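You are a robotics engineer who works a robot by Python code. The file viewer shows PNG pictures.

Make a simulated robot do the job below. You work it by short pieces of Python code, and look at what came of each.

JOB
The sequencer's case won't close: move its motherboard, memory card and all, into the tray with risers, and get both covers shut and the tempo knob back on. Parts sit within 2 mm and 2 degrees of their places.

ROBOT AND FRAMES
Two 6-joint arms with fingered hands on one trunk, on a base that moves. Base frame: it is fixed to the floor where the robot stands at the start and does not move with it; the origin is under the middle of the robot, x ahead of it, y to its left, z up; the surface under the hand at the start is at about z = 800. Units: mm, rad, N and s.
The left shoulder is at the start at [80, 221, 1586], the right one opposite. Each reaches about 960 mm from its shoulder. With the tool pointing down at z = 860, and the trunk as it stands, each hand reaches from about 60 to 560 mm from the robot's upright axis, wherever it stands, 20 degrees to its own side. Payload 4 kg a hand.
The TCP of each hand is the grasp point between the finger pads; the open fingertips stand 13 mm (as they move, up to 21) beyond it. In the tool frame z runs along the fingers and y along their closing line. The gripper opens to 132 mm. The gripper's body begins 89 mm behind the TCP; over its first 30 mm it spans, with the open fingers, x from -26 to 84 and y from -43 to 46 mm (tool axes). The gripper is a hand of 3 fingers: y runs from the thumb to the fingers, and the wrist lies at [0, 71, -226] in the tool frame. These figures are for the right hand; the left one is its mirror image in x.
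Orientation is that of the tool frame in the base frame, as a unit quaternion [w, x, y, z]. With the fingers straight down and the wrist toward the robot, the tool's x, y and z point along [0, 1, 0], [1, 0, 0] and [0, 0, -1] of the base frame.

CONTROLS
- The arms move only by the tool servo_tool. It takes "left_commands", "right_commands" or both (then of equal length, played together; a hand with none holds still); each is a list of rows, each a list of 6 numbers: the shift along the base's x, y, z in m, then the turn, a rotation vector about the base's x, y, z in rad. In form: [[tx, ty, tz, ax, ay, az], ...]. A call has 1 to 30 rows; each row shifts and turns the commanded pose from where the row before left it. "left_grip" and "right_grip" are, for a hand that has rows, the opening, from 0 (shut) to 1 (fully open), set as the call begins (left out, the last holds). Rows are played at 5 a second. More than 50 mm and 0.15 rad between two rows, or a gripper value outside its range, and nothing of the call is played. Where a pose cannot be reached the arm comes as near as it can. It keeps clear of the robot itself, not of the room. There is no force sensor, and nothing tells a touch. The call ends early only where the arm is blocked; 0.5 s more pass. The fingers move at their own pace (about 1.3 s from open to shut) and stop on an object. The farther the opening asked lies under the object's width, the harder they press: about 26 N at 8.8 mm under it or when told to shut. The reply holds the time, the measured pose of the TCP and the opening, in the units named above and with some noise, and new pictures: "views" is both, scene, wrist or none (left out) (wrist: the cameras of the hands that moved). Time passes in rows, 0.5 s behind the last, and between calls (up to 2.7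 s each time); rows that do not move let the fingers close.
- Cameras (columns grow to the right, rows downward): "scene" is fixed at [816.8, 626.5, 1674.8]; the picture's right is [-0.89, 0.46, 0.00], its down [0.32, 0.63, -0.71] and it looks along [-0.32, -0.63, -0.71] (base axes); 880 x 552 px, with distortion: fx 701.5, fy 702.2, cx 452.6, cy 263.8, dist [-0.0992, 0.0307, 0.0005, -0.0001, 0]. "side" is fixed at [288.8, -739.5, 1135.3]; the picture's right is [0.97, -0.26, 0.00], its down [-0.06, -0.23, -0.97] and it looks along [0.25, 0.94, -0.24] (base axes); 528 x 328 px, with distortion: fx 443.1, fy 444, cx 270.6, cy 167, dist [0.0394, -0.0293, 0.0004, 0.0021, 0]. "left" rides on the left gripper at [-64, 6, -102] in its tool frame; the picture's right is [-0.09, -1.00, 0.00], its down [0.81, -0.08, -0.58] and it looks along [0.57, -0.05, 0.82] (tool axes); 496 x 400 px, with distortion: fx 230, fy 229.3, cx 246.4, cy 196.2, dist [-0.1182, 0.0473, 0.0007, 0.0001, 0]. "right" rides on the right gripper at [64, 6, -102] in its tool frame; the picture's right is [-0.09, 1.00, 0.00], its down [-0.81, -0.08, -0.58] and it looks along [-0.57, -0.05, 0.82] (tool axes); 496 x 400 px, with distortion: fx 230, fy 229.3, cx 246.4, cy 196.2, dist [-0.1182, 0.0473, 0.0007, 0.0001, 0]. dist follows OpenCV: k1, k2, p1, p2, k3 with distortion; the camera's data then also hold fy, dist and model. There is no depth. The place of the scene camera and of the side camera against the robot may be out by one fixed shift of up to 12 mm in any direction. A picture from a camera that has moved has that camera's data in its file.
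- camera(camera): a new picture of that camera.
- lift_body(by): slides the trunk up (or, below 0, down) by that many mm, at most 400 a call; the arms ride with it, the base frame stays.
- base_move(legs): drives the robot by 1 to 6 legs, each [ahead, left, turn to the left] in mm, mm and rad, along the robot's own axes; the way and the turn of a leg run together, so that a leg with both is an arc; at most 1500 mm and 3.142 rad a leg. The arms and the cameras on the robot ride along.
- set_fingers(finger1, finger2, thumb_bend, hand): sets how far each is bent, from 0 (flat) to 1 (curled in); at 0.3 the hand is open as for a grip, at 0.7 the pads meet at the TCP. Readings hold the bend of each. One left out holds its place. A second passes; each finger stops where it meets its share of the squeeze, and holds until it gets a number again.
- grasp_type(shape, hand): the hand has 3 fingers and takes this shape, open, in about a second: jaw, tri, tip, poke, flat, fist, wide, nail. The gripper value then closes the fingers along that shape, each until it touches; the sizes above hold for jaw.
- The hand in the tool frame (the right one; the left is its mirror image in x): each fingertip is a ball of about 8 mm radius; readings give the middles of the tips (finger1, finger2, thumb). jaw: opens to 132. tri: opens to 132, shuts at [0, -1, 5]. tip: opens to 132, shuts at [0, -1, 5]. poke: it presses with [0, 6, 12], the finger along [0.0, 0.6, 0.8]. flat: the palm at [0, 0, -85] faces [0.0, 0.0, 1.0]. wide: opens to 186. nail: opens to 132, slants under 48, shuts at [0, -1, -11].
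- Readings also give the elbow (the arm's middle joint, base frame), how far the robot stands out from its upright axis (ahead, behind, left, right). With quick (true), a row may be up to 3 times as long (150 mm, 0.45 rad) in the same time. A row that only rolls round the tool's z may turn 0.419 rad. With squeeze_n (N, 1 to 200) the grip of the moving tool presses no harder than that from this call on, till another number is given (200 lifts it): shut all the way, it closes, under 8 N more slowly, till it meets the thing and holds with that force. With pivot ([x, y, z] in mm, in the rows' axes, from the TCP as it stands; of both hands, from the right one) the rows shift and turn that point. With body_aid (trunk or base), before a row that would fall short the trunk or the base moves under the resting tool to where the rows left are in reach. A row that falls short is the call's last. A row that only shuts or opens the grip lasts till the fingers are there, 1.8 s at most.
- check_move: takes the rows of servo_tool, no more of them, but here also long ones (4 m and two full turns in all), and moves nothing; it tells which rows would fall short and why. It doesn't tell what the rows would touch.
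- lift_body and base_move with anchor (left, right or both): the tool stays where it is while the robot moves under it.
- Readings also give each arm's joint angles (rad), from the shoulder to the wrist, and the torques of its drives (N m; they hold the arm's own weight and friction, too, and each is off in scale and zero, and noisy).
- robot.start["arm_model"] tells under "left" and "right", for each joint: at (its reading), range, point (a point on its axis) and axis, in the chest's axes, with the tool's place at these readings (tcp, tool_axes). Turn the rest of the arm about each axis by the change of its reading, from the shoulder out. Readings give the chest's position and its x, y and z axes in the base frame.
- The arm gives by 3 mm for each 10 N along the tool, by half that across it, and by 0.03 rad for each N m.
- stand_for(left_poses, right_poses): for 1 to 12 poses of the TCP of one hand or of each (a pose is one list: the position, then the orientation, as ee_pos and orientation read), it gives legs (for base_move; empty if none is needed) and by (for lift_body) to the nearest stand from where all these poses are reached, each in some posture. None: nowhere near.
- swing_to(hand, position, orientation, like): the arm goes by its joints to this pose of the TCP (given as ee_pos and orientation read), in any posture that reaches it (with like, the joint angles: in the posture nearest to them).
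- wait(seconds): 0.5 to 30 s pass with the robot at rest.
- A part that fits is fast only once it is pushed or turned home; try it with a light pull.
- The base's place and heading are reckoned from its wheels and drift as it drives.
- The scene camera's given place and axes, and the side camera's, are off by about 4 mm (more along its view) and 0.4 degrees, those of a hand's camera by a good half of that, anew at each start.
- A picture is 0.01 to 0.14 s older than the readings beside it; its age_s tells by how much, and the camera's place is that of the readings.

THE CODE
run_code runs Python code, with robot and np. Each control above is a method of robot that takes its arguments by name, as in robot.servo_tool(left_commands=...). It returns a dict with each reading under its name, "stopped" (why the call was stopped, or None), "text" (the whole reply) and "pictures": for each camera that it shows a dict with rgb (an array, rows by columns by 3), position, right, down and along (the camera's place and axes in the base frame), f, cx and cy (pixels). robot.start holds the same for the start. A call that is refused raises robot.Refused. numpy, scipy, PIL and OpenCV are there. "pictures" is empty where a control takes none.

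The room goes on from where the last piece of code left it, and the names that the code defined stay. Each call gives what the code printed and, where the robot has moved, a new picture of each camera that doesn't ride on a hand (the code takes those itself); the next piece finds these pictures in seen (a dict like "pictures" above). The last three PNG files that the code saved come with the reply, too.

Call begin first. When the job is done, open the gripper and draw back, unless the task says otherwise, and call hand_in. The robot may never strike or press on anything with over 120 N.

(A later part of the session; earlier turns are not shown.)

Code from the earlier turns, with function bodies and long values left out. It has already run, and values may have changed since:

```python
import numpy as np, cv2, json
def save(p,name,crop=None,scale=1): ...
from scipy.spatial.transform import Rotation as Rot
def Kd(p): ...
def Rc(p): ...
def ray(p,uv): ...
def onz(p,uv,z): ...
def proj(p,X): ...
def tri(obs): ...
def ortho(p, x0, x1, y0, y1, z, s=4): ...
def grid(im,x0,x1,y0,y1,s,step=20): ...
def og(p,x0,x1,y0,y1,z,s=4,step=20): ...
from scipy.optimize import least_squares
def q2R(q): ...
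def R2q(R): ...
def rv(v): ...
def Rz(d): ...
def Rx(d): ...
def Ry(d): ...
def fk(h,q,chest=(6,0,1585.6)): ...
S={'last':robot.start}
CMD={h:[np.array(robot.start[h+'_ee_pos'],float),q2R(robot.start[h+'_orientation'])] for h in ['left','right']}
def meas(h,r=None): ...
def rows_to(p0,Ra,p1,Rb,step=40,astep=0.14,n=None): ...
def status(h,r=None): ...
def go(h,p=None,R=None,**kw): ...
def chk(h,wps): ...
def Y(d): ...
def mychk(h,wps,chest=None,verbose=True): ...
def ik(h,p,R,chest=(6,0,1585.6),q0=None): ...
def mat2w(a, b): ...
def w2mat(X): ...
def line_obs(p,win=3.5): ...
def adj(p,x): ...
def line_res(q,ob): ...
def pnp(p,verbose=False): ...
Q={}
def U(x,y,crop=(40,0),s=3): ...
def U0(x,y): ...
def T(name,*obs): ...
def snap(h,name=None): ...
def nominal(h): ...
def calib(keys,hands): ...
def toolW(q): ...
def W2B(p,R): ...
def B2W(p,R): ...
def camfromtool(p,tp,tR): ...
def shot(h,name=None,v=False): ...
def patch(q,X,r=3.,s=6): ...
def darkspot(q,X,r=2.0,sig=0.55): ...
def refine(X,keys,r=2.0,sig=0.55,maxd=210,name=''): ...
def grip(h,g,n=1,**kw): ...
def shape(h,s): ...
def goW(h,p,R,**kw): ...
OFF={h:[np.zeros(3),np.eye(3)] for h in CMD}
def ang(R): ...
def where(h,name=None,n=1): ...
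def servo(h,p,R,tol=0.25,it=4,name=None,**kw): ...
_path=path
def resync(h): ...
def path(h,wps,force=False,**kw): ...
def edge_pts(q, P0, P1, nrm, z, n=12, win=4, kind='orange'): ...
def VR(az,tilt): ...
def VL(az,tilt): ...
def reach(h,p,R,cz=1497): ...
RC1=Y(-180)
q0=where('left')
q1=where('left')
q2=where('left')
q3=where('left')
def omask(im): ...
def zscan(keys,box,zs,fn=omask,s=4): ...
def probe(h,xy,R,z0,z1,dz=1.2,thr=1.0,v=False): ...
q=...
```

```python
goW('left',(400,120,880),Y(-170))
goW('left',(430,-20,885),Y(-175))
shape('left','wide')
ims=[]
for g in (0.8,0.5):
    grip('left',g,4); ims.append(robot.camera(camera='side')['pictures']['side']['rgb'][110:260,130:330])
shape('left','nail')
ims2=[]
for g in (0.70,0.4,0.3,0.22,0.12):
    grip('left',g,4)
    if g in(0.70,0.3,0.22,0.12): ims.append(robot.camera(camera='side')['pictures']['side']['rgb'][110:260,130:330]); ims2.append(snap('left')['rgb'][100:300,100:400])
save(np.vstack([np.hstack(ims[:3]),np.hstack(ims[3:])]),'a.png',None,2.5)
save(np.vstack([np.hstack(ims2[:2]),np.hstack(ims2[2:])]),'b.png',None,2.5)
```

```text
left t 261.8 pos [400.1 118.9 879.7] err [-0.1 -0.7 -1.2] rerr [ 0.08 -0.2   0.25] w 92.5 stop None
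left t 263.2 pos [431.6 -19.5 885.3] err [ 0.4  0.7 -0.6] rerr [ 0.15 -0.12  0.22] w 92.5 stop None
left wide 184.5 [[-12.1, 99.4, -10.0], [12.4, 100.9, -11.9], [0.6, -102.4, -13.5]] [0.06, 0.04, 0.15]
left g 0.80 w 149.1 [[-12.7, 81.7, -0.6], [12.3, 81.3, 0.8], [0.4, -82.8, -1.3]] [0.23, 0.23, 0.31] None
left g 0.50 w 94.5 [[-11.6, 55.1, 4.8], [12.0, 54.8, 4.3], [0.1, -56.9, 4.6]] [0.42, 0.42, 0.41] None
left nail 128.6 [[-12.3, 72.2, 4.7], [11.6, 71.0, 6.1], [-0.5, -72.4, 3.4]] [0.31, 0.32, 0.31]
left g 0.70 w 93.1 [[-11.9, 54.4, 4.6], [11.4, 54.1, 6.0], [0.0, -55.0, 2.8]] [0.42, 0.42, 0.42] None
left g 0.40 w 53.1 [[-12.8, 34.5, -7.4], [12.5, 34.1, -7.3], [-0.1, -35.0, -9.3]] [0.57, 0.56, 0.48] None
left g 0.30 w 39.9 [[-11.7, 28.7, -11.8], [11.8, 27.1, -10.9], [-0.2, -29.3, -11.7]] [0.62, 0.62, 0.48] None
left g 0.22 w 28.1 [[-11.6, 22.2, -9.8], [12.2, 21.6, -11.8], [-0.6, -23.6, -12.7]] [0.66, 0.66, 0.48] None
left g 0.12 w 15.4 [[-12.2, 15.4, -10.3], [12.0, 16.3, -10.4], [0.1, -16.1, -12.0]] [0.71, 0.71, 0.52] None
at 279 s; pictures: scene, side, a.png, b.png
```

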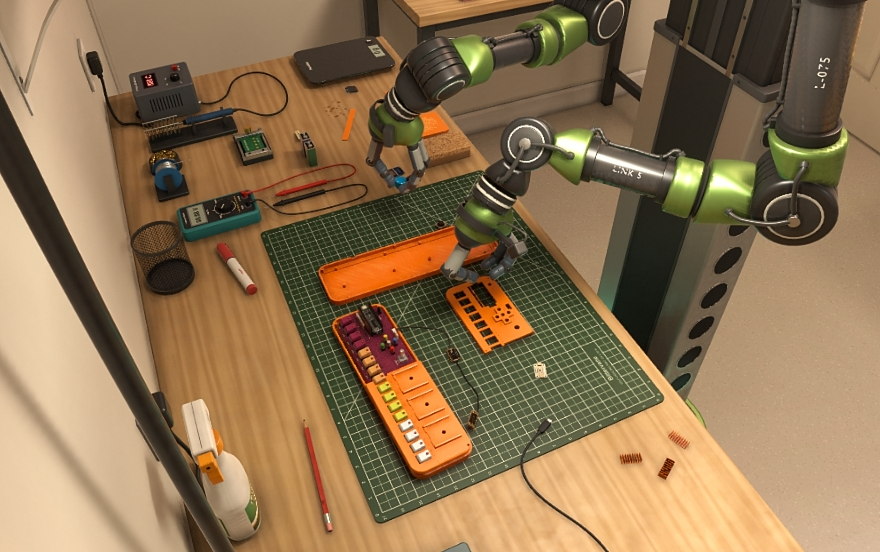

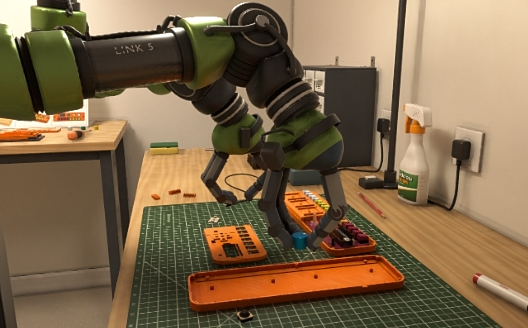

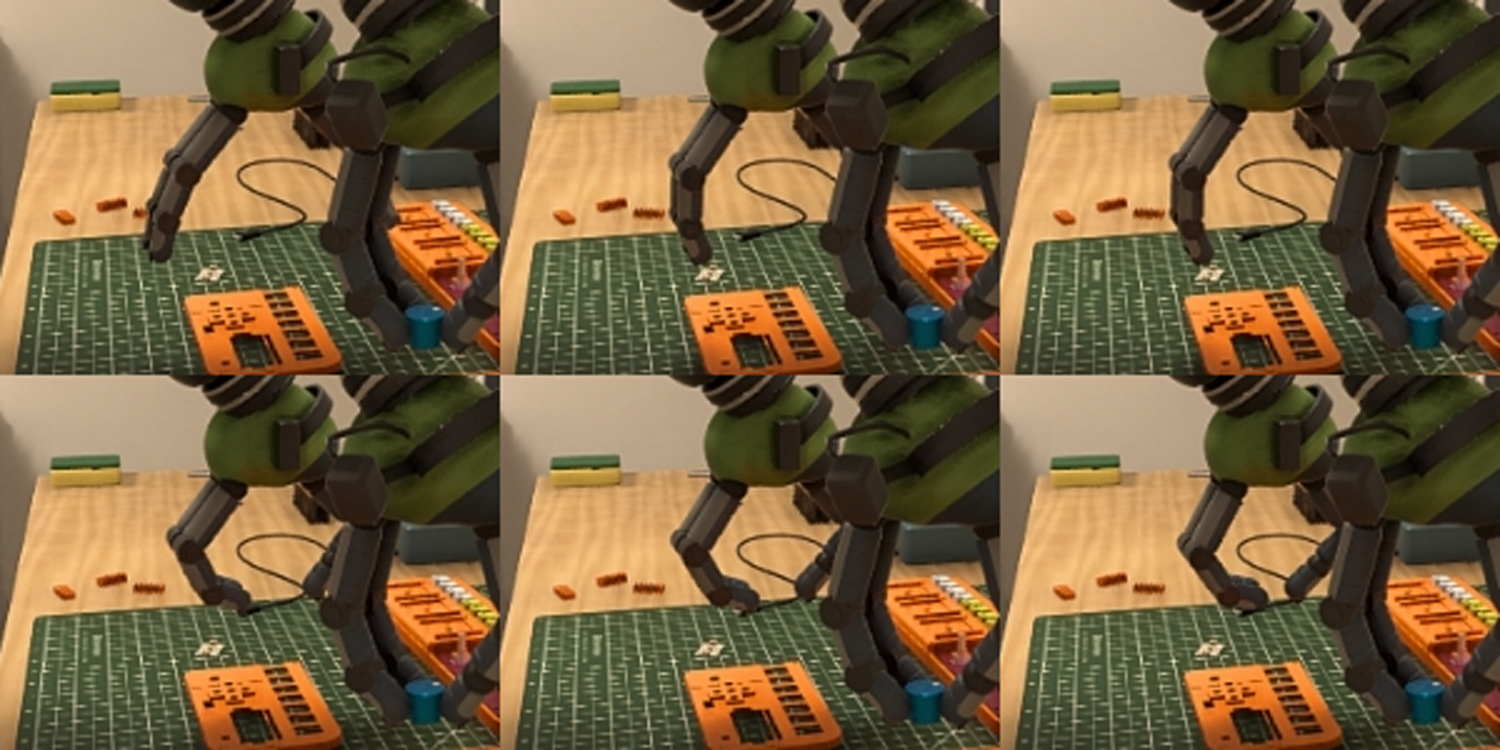

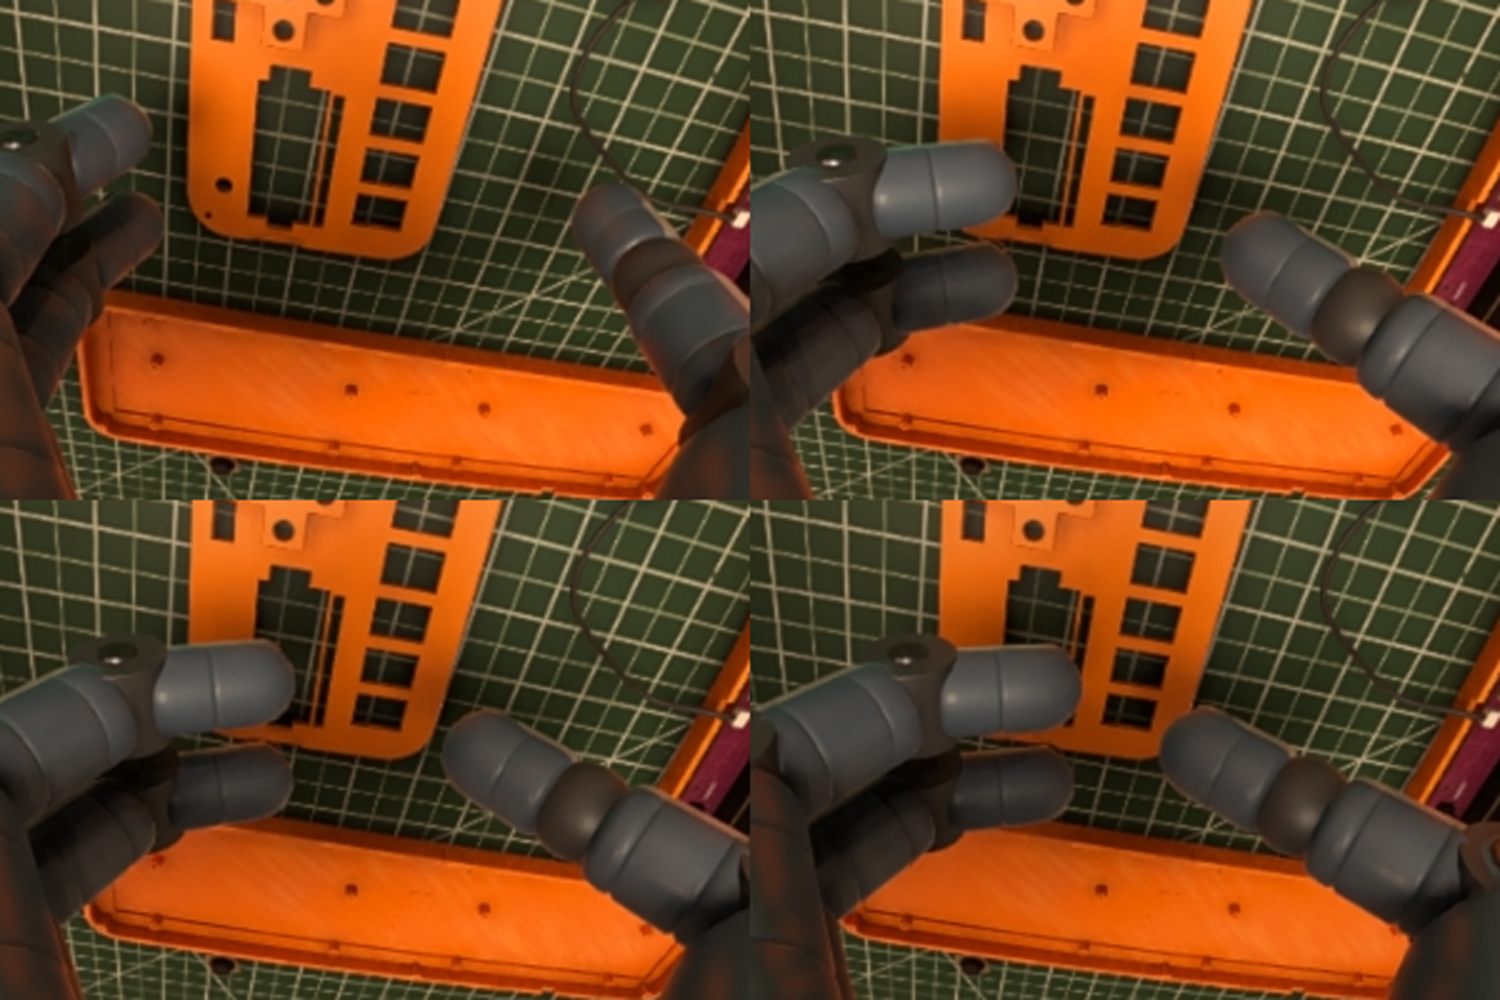

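```python
shape('left','jaw')
def side_edges(keys,c,ang_deg,half,L0,L1,z,n=24):
    # long edges of a part whose long axis has direction ang; returns centre offset and angle
    a=np.array([np.cos(np.radians(ang_deg)),np.sin(np.radians(ang_deg))]); b=np.array([-a[1],a[0]]); c=np.array(c[:2],float); res={}
    for sg in (1,-1):
        pts=[edge_pts(Q[k],c+a*L0+sg*b*half,c+a*L1+sg*b*half,sg*b,z,n) for k in keys]; pts=[p for p in pts if len(p)]
        if not pts: continue
        e=np.vstack(pts)-c; s=e@a; t=e@b
        f=least_squares(lambda x:t-x[0]-x[1]*s,[sg*half,0],loss='soft_l1',f_scale=0.1).x; res[sg]=f
        print(' side',sg,len(e),'off %.2f ang %.2f'%(f[0],ang_deg+np.degrees(f[1])))
    off=np.mean([res[s][0] for s in res]) if len(res)==2 else np.mean([res[s][0]-s*45.2 for s in res])
    an=ang_deg+np.degrees(np.mean([res[s][1] for s in res])); cc=c+b*off
    print('centre',np.round(cc,2),'ang %.2f'%an); return cc,an
cc,an=side_edges(['cm0','cm1'],(421,10),-90,45,-45,70,809.3)
Rg=Y(an-90)@Rx(-0.7)
goW('left',(cc[0],cc[1],840),Rg,grip=0.745)
q=servo('left',(cc[0],cc[1],821),Rg,step=8,it=4)
goW('left',(cc[0],cc[1],814.3),Rg,step=4,quiet=True); q0=where('left')
grip('left',0.62,6,squeeze_n=7); q1=where('left')
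save(np.hstack([x['rgb'][60:300,110:390] for x in (q0,q1)]),'a.png',None,2.6)
```

```text
left jaw 131.2 [[-11.2, 71.6, 5.6], [11.9, 72.7, 6.4], [0.0, -73.4, 5.3]] [0.31, 0.31, 0.3]
 side 1 45 off 45.40 ang -90.20
 side -1 43 off -45.76 ang -90.04
centre [420.82  10.  ] ang -90.12
left t 281.2 pos [418.1   7.7 840.6] err [-3.7 -2.  -0.3] rerr [-0.26 -0.11  0.07] w 103.5 stop None
left at [421.47   9.92 823.06] err [-0.65  0.08 -2.06] [-0.16 -0.3   0.03] off [ 2.2  0.9 -5.8] n 1049
t: 287.6
left_ee_pos: [420.3, 7.2, 822.4]
left_orientation: [-0.009, -0.706, 0.708, 0.012]
left_grip_width: 98.2
left_shape: jaw
left_bend: [0.39, 0.4, 0.4]
left_fingertips: [[-11.7, 59.1, 3.7], [12.0, 57.2, 5.9], [-0.6, -57.4, 4.5]]
left_joint angles: [-0.738, -0.346, 0.0, 1.789, -0.525, -0.984, -2.215]
left_joint torques: [-0.42, -3.49, 0.31, -2.22, 1.15, 1.0, 1.11]
left_elbow: [109.5, 228.7, 1132.9]
right_ee_pos: [461.0, -260.4, 917.4]
right_orientation: [-0.001, -0.421, 0.907, -0.004]
right_grip_width: 10.8
right_shape: jaw
right_bend: [0.67, 0.69, 0.67]
right_fingertips: [[12.1, 14.2, 5.0], [-11.9, 10.9, 3.9], [-0.4, -12.2, 4.7]]
right_joint angles: [-0.246, -0.391, 0.0, 2.089, -0.579, -1.293, -2.15]
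right_joint torques: [1.26, 2.63, 0.12, 6.74, -0.08, 0.43, -0.13]
right_elbow: [75.6, -298.0, 1139.1]
left joints allow a turn about the tool's z of: [0.524, -1.745]
trunk travel left (down, up): [-749.0, 91.0]
robot x, y, heading: [95.7, -50.9, -0.005]
stands out: [415.0, 290.0, 356.0, 308.0]
chest position: [96.5, -50.5, 1496.2]
chest axes: [[1.0, 0.0008, 0.0007], [-0.0008, 1.0, -0.0001], [-0.0007, 0.0001, 1.0]]
left t 287.6 pos [420.3   7.2 822.4] err [-2.1 -2.7 13. ] rerr [ 0.13  2.55 -0.7 ] w 98.2 stop None
Traceback (most recent call last):
  File "code45", line 19, in <module>
    goW('left',(cc[0],cc[1],814.3),Rg,step=4,quiet=True); q0=where('left')
    ~~~^^^^^^^^^^^^^^^^^^^^^^^^^^^^^^^^^^^^^^^^^^^^^^^^^
  File "code23", line 3, in goW
    pb,Rb=W2B(p,R); return go(h,pb+OFF[h][0],OFF[h][1]@Rb,**kw)
                           ~~^^^^^^^^^^^^^^^^^^^^^^^^^^^^^^^^^^
  File "code4", line 29, in go
    def go(h,p=None,R=None,**kw): return path(h,[(p,R)],**kw)
                                         ~~~~^^^^^^^^^^^^^^^^
  File "code25", line 13, in path
    print(r['text']); status(h); raise RuntimeError('deviation')
                                 ^^^^^^^^^^^^^^^^^^^^^^^^^^^^^^^
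RuntimeError: deviation
at 288 s; pictures: scene, side
```

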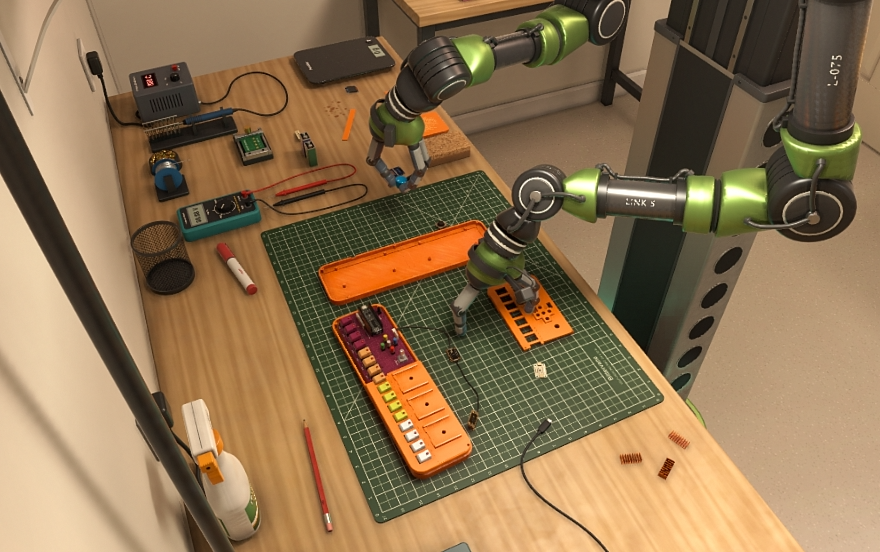

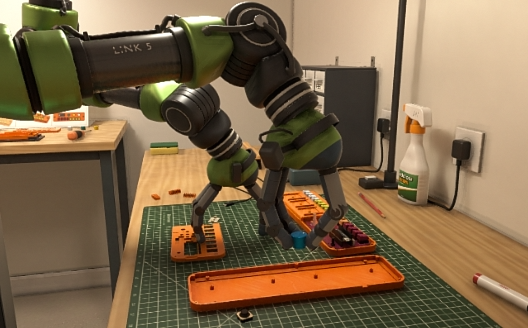

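```python
CMD['left']=[W2B((cc[0],cc[1],814.3),Rg)[0]+OFF['left'][0],OFF['left'][1]@W2B((0,0,0),Rg)[1]]
_path('left',[(CMD['left'][0]+[0,0,45],None)],step=8)
OFF['left']=[np.zeros(3),np.eye(3)]
goW('left',(400,0,865),Y(-180),grip=1.0); grip('left',1.0,3)
q=where('left','cn0'); save(q,'a.png',None,2.5)
save(og(q,300,480,-110,90,809.5,5,20),'b.png')
```

```text
left t 289.2 pos [421.2   9.3 854.2] err [-1.2 -0.6 -0.2] rerr [-0.19  0.11 -0.22] w 97.9 stop None
left t 289.9 pos [398.9  -2.4 866.9] err [-0.6 -1.3  1. ] rerr [-0.23 -0.24  0.11] w 131.5 stop None
left g 1.00 w 131.6 [[-11.5, 73.3, 6.5], [11.7, 73.2, 5.2], [0.0, -75.3, 4.1]] [0.3, 0.3, 0.3] None
left W [398.98  -0.97 865.87] vs cmd [-1.02 -0.97  0.87] [-0.29 -0.1   0.08] read-pnp [ 0.7 -0.3 -0. ] n 1285 w 131.6
at 291 s; pictures: scene, side, a.png, b.png
```

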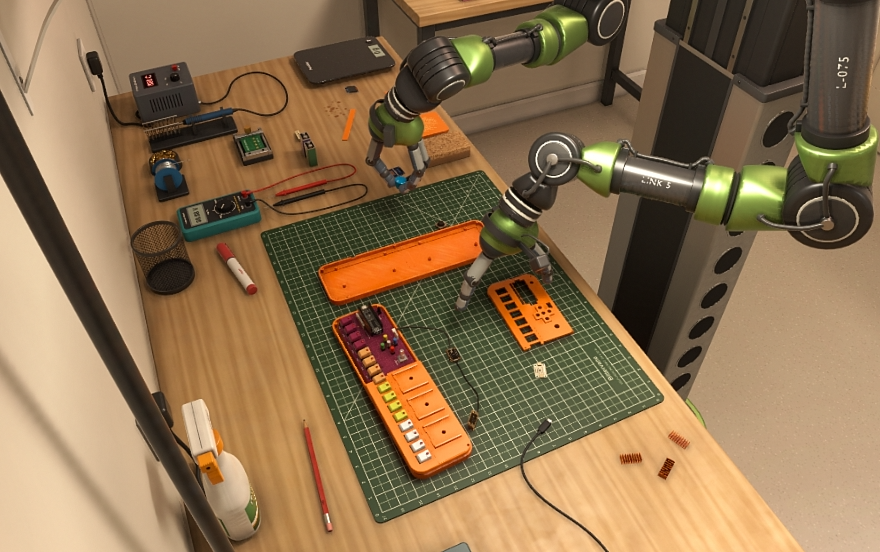

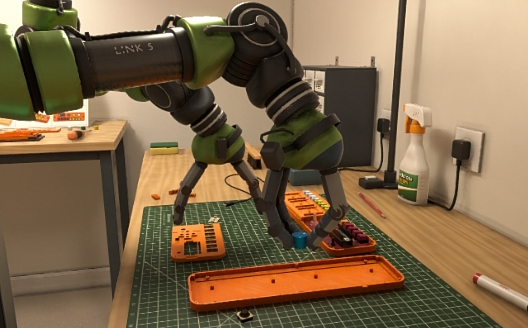

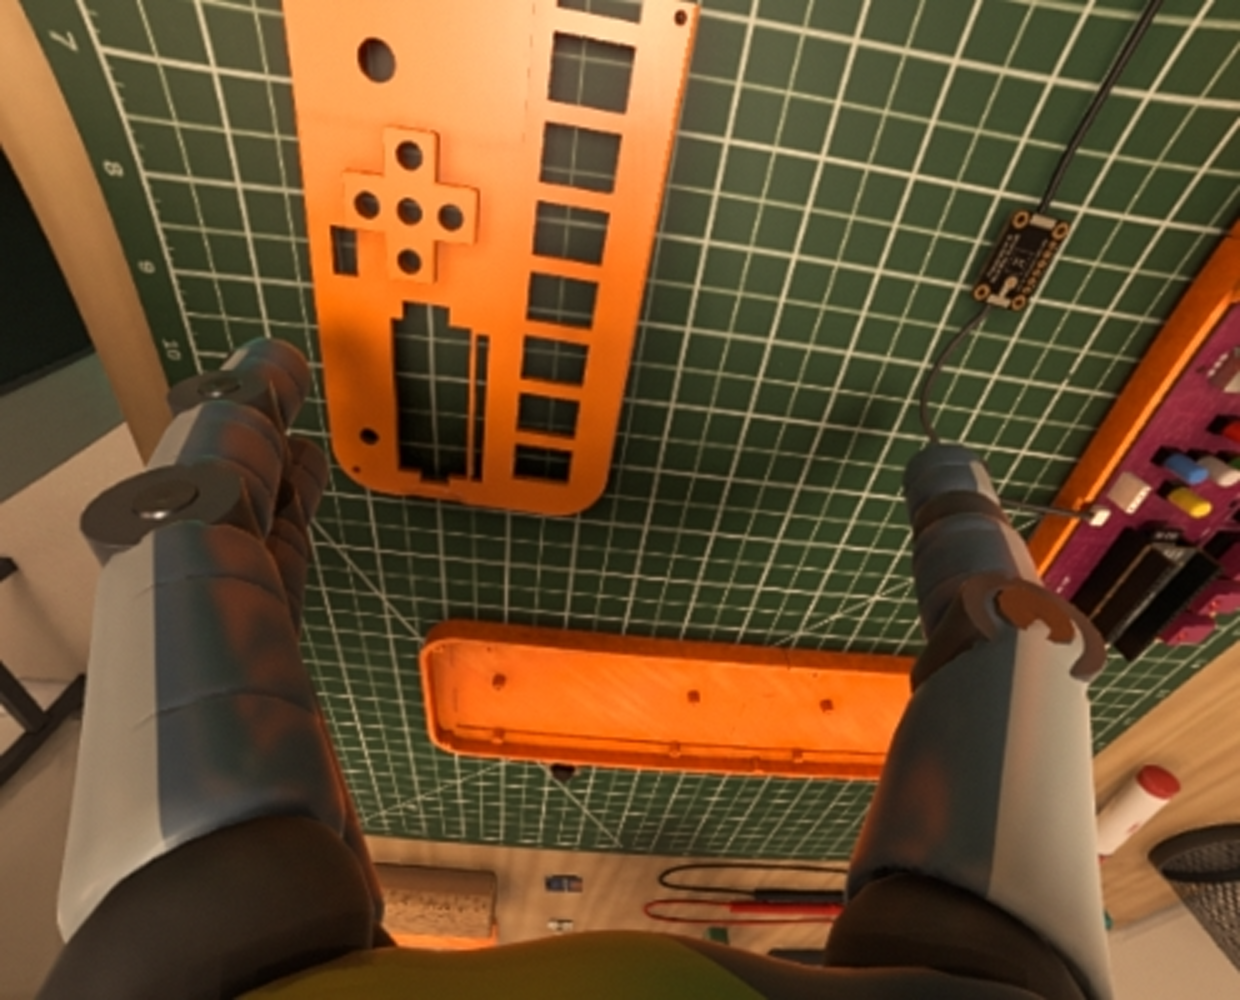

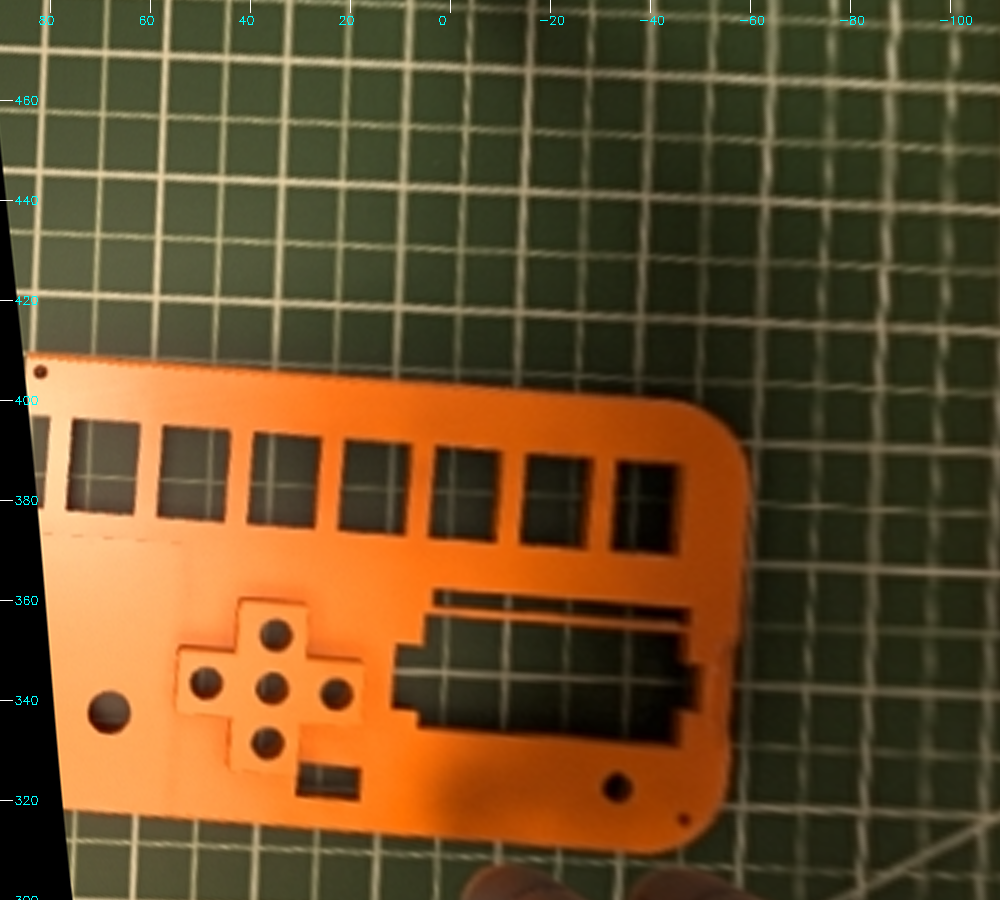

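```python
def servo(h,p,R,tol=0.25,it=4,name=None,zfix=True,gain=0.8,**kw):
    p=np.array(p,float); goW(h,p,R,quiet=True,**kw)
    for i in range(it):
        q=shot(h,name); pt,Rt=toolW(q); e=p-pt; er=Rot.from_matrix(R@Rt.T).as_rotvec()
        ee=e*np.array([1,1,1 if zfix else 0])
        if (np.abs(ee).max()<tol and np.degrees(np.abs(er).max())<0.12) or i==it-1: break
        if np.abs(e).max()>6: print('big error',e); break
        OFF[h][0]=OFF[h][0]+gain*ee; OFF[h][1]=rv(gain*er)@OFF[h][1]
        goW(h,p,R,quiet=True)
    print(h,'at',np.round(pt,2),'err',np.round(e,2),np.round(np.degrees(er),2),'off',np.round(OFF[h][0],1),'n',len(q['ob'][0]) if q['ok'] else 0)
    return q
cc,an=side_edges(['cn0'],(361,34),-94,45,-40,70,809.3)
Rg=Y(an-90)@Rx(-0.7)
goW('left',(cc[0],cc[1],850),Rg,grip=0.85); grip('left',0.85,2)
q=servo('left',(cc[0],cc[1],832),Rg,step=8,it=5,name='cn1')
cc,an=side_edges(['cn1'],cc,an,45,-40,70,809.3)
save(q,'a.png',None,2)
```

```text
side 1 23 off 44.88 ang -94.64
 side -1 23 off -46.45 ang -94.12
centre [360.22  34.05] ang -94.38
left t 292.0 pos [358.6  32.5 851.2] err [-0.9 -0.1  0.3] rerr [-0.11 -0.45  0.03] w 114.9 stop None
left g 0.85 w 111.3 [[-12.6, 65.0, 5.1], [12.3, 64.3, 5.9], [0.1, -64.1, 4.1]] [0.36, 0.36, 0.37] None
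left at [360.64  33.76 832.07] err [-0.43  0.29 -0.07] [0.08 0.35 0.02] off [1.4 0.4 1.1] n 1121
 side 1 24 off 45.63 ang -94.46
 side -1 24 off -45.40 ang -94.30
centre [360.33  34.05] ang -94.38
at 297 s; pictures: scene, side, a.png
```

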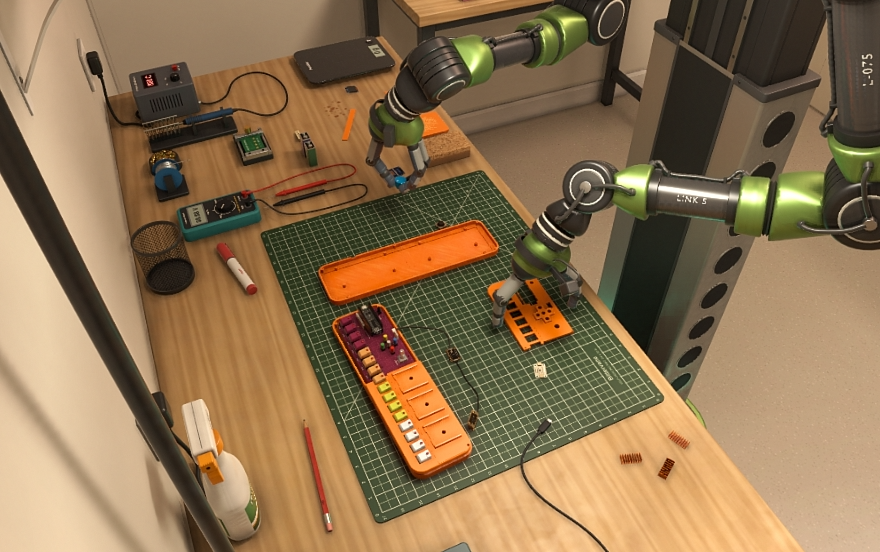

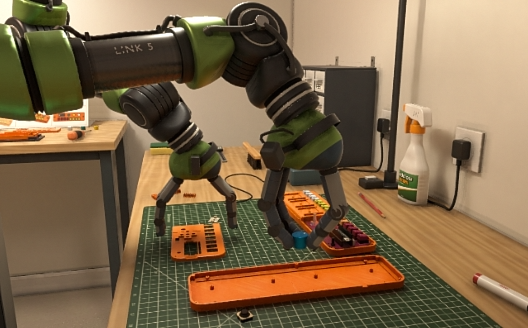

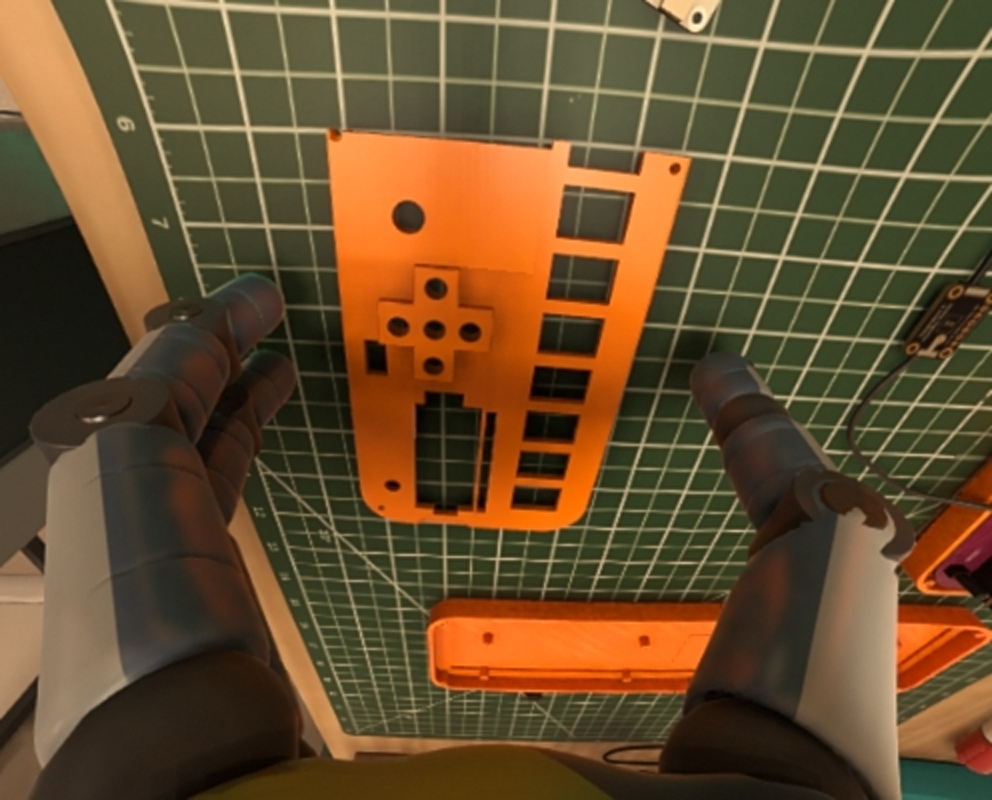

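```python
goW('left',(cc[0],cc[1],820),Rg,step=5,quiet=True); q=where('left')
grip('left',0.74,2)
goW('left',(cc[0],cc[1],814.3),Rg,step=3,quiet=True); q=where('left'); ims=[q['rgb']]
z0=toolW(q)[0][2]
for g in (0.70,0.67,0.64):
    grip('left',g,3,squeeze_n=8); q=where('left'); ims.append(q['rgb'])
    if toolW(q)[0][2]>z0+0.8: print('climbing'); break
while len(ims)<4: ims.append(ims[-1])
save(np.vstack([np.hstack([x[60:300,110:390] for x in y]) for y in (ims[:2],ims[2:])]),'a.png',None,2.4)
```

```text
left W [359.92  34.92 820.7 ] vs cmd [-0.41  0.87  0.7 ] [-0.07 -0.32 -0.01] read-pnp [ 0.8 -0.7 -0.7] n 1017 w 111.3
left g 0.74 w 97.6 [[-12.0, 56.3, 5.5], [12.4, 56.9, 5.8], [-0.1, -57.7, 3.8]] [0.41, 0.4, 0.4] None
left W [359.44  34.22 815.5 ] vs cmd [-0.89  0.17  1.2 ] [-0.11 -0.15  0.06] read-pnp [ 1.5 -1.4  0.8] n 947 w 97.9
left g 0.70 w 91.0 [[-12.3, 51.5, 6.1], [12.5, 54.4, 6.3], [-0.4, -53.7, 4.1]] [0.43, 0.42, 0.43] None
left W [359.4   34.02 816.04] vs cmd [-0.93 -0.03  1.74] [-0.15 -0.24  0.02] read-pnp [ 1.4 -1.4  0.7] n 940 w 91.8
left g 0.67 w 86.4 [[-12.1, 52.2, 4.8], [12.1, 52.1, 4.7], [-0.4, -53.7, 4.1]] [0.43, 0.43, 0.44] None
left W [359.33  34.26 815.53] vs cmd [-1.    0.22  1.23] [-0.12 -0.14  0.05] read-pnp [ 1.5 -1.5  0.7] n 935 w 86.4
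left g 0.64 w 85.0 [[-12.1, 52.2, 4.8], [12.1, 52.1, 4.7], [-0.6, -53.1, 3.6]] [0.44, 0.44, 0.45] None
left W [359.45  34.36 815.59] vs cmd [-0.88  0.31  1.29] [-0.11 -0.28  0.03] read-pnp [ 1.6 -1.4  0.8] n 938 w 85.1
at 307 s; pictures: scene, side, a.png
```

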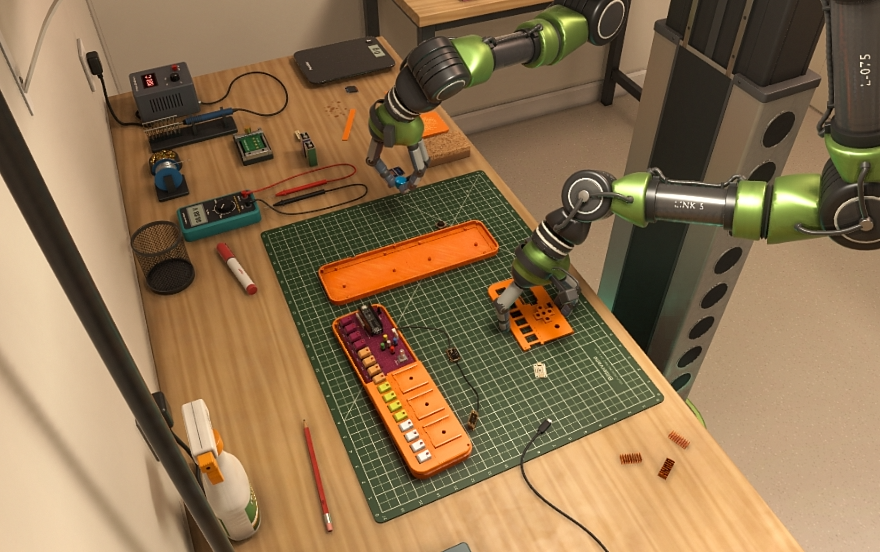

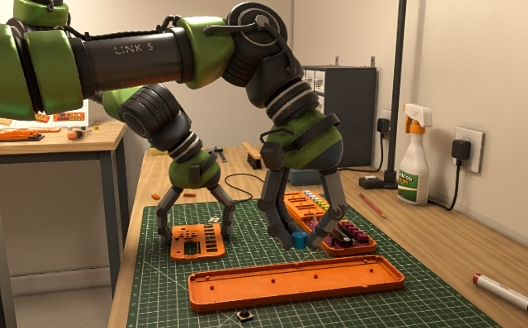

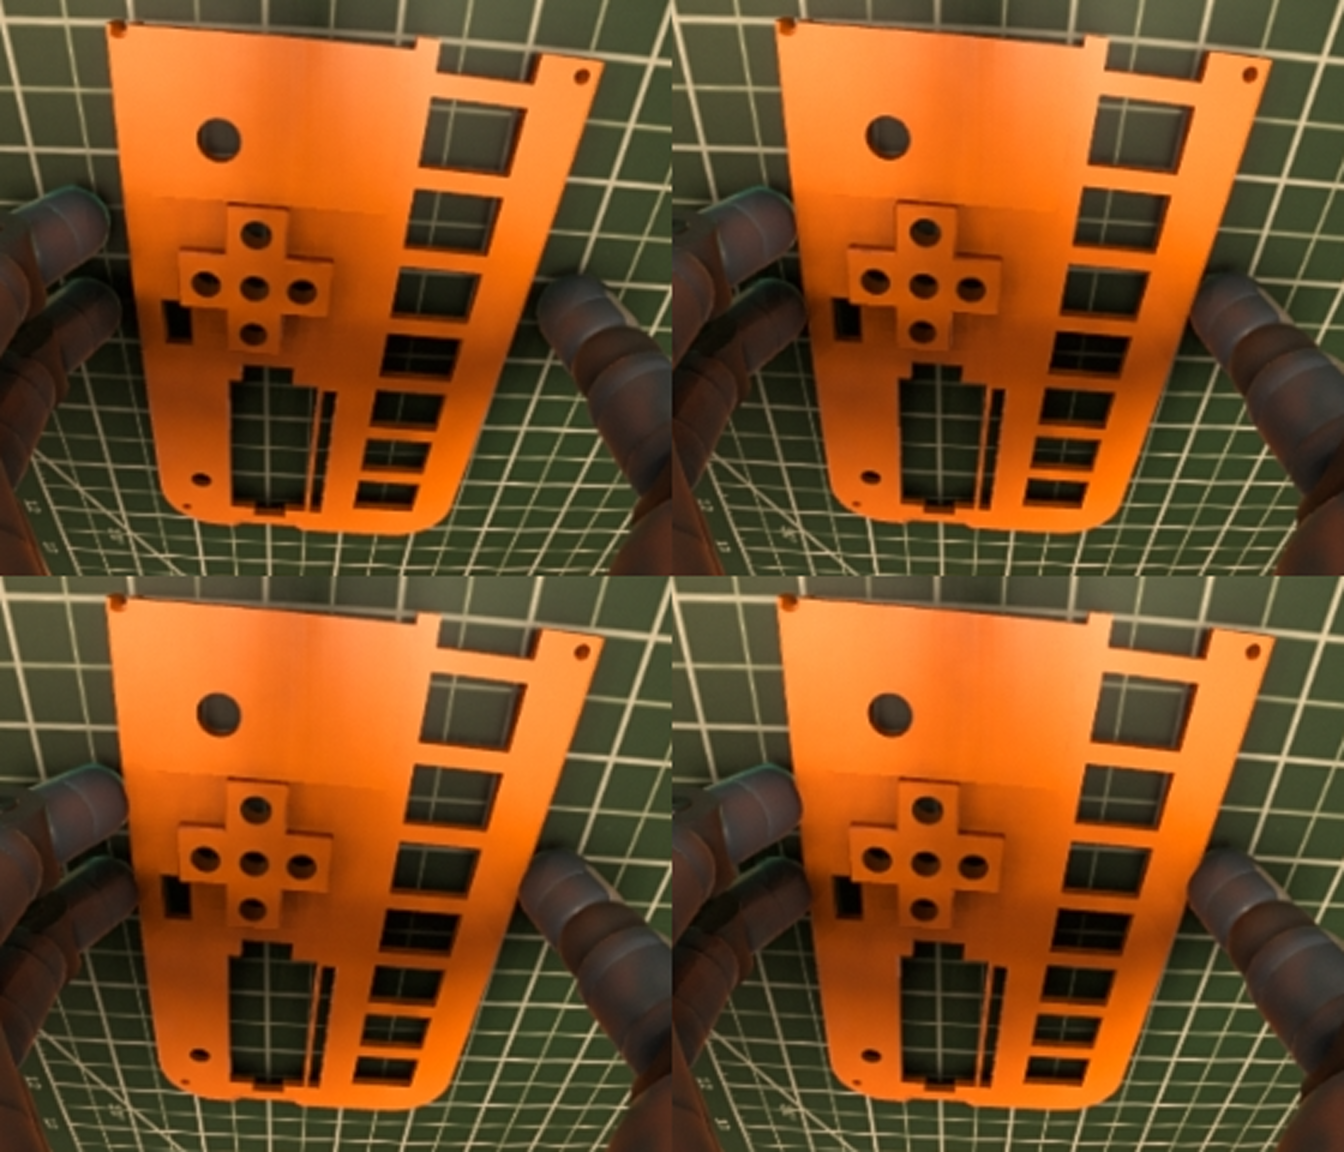

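```python
qa=q
goW('left',(cc[0],cc[1],821.5),Rg,step=2,quiet=True); q1=where('left')
robot.wait(seconds=6); q2=where('left')
print(S['last']['left_fingertips'])
def flow(a,b,box):
    A=cv2.cvtColor(a['rgb'],cv2.COLOR_RGB2GRAY).astype('f4');B=cv2.cvtColor(b['rgb'],cv2.COLOR_RGB2GRAY).astype('f4')
    A=omask(a['rgb']).astype('f4');B=omask(b['rgb']).astype('f4')
    sl=(slice(box[1],box[3]),slice(box[0],box[2]))
    try:
        _,W=cv2.findTransformECC(A[sl],B[sl],np.eye(2,3,dtype='f4'),cv2.MOTION_TRANSLATION); return np.round(W[:,2],2)
    except Exception as e: return None
for b in [(185,105,215,135),(275,100,335,160),(205,210,250,280)]: print(flow(qa,q1,b),flow(q1,q2,b))
save(np.hstack([x['rgb'][60:300,110:390] for x in (q1,q2)]),'a.png',None,2.6)
```

```text
left W [359.92  34.35 822.16] vs cmd [-0.41  0.3   0.66] [-0.12 -0.21  0.03] read-pnp [ 1.4 -0.3  0. ] n 984 w 75.7
left W [359.96  34.3  822.17] vs cmd [-0.37  0.26  0.67] [-0.12 -0.23  0.03] read-pnp [ 1.5 -0.3  0.1] n 986 w 75.8
[[-11.4, 45.8, 5.0], [11.5, 46.9, 5.6], [-0.5, -46.8, 4.1]]
None [-0.03 -0.01]
[ 8.13 -1.67] [ 0.01 -0.02]
[ 7.8 -2.7] [0.04 0.  ]
at 315 s; pictures: scene, side, a.png
```

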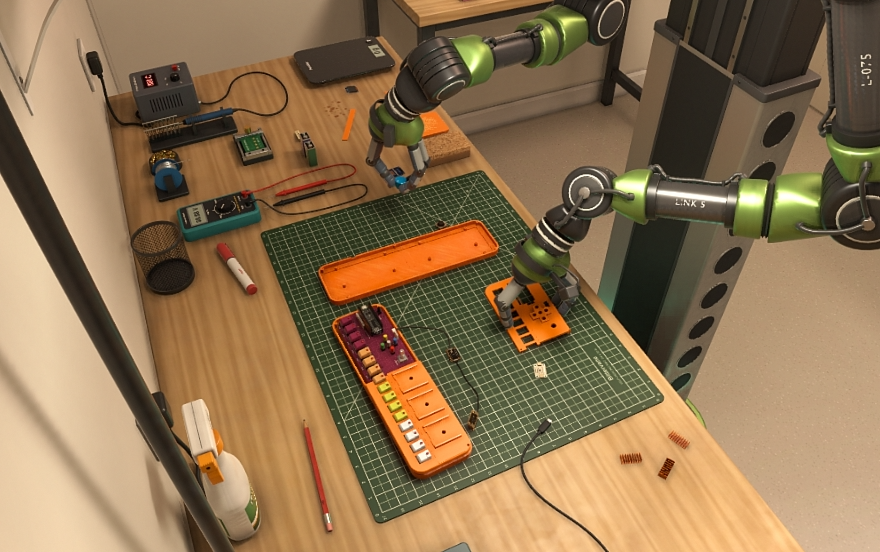

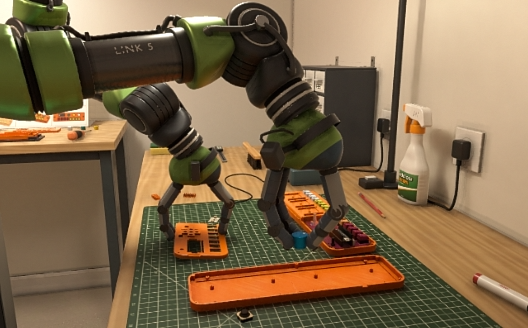

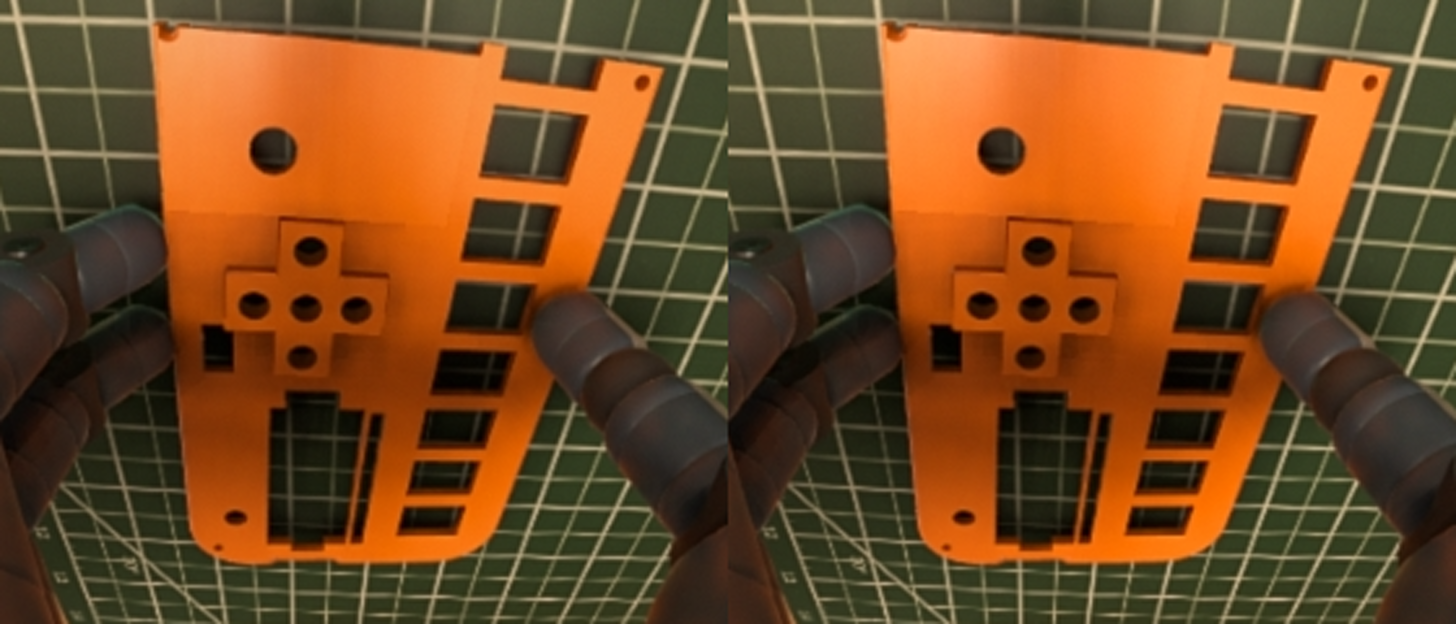

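```python
goW('left',(cc[0],cc[1],819.5),Rg,step=1,quiet=True)
grip('left',0.85,4)
goW('left',(cc[0],cc[1],865),Rg,step=12,grip=1.0)
OFF['left']=[np.zeros(3),np.eye(3)]
goW('left',(375,5,865),Y(-180)); q=where('left','co0')
save(og(q,290,450,-90,110,809.5,5,20),'a.png')
path('left',[((420,150,900),Y(-150))])
for p in [(440,-70,816),(440,-70,900)]:
    for y in (150,180): print(p,y,reach('right',p,Y(y))[:2])
q=where('right'); save(q,'b.png',(130,60,400,260),4); print(S['last']['right_fingertips'])
```

```text
left g 0.85 w 112.2 [[-11.9, 63.9, 5.3], [11.7, 64.5, 5.4], [0.0, -65.2, 3.7]] [0.36, 0.36, 0.36] None
left t 319.6 pos [359.8  31.6 868. ] err [-1.1 -1.5  1. ] rerr [-0.15 -0.13 -0.07] w 131.5 stop None
left t 320.4 pos [373.9   1.1 865.1] err [-0.6 -2.6 -0.8] rerr [ 0.26 -0.24  0.03] w 131.5 stop None
left W [373.15   4.64 865.32] vs cmd [-1.85 -0.36  0.32] [ 0.07 -0.23  0.12] read-pnp [ 0.5  0.8 -0.2] n 1333 w 131.5
left t 322.0 pos [418.6 147.9 899.2] err [-1.4 -2.1 -0.8] rerr [-0.47 -0.13 -0.  ] w 131.5 stop None
(440, -70, 816) 150 (np.float64(3.521457459731633e-13), np.float64(0.6495577927839973))
(440, -70, 816) 180 (np.float64(1.7451292835332525e-13), np.float64(0.8758761888437818))
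(440, -70, 900) 150 (np.float64(2.577790395866551e-13), np.float64(0.46127774924882003))
(440, -70, 900) 180 (np.float64(1.7254449560119576e-13), np.float64(0.614520411001324))
right W [ 460.74 -258.69  915.53] vs cmd [0.69 1.   1.03] [-0.39  0.11  0.18] read-pnp [ 0.3 -1.7 -0.6] n 1468 w 10.3
[[12.1, 14.7, 5.3], [-12.1, 11.3, 4.7], [0.1, -12.2, 3.9]]
at 322 s; pictures: scene, side, a.png, b.png
```

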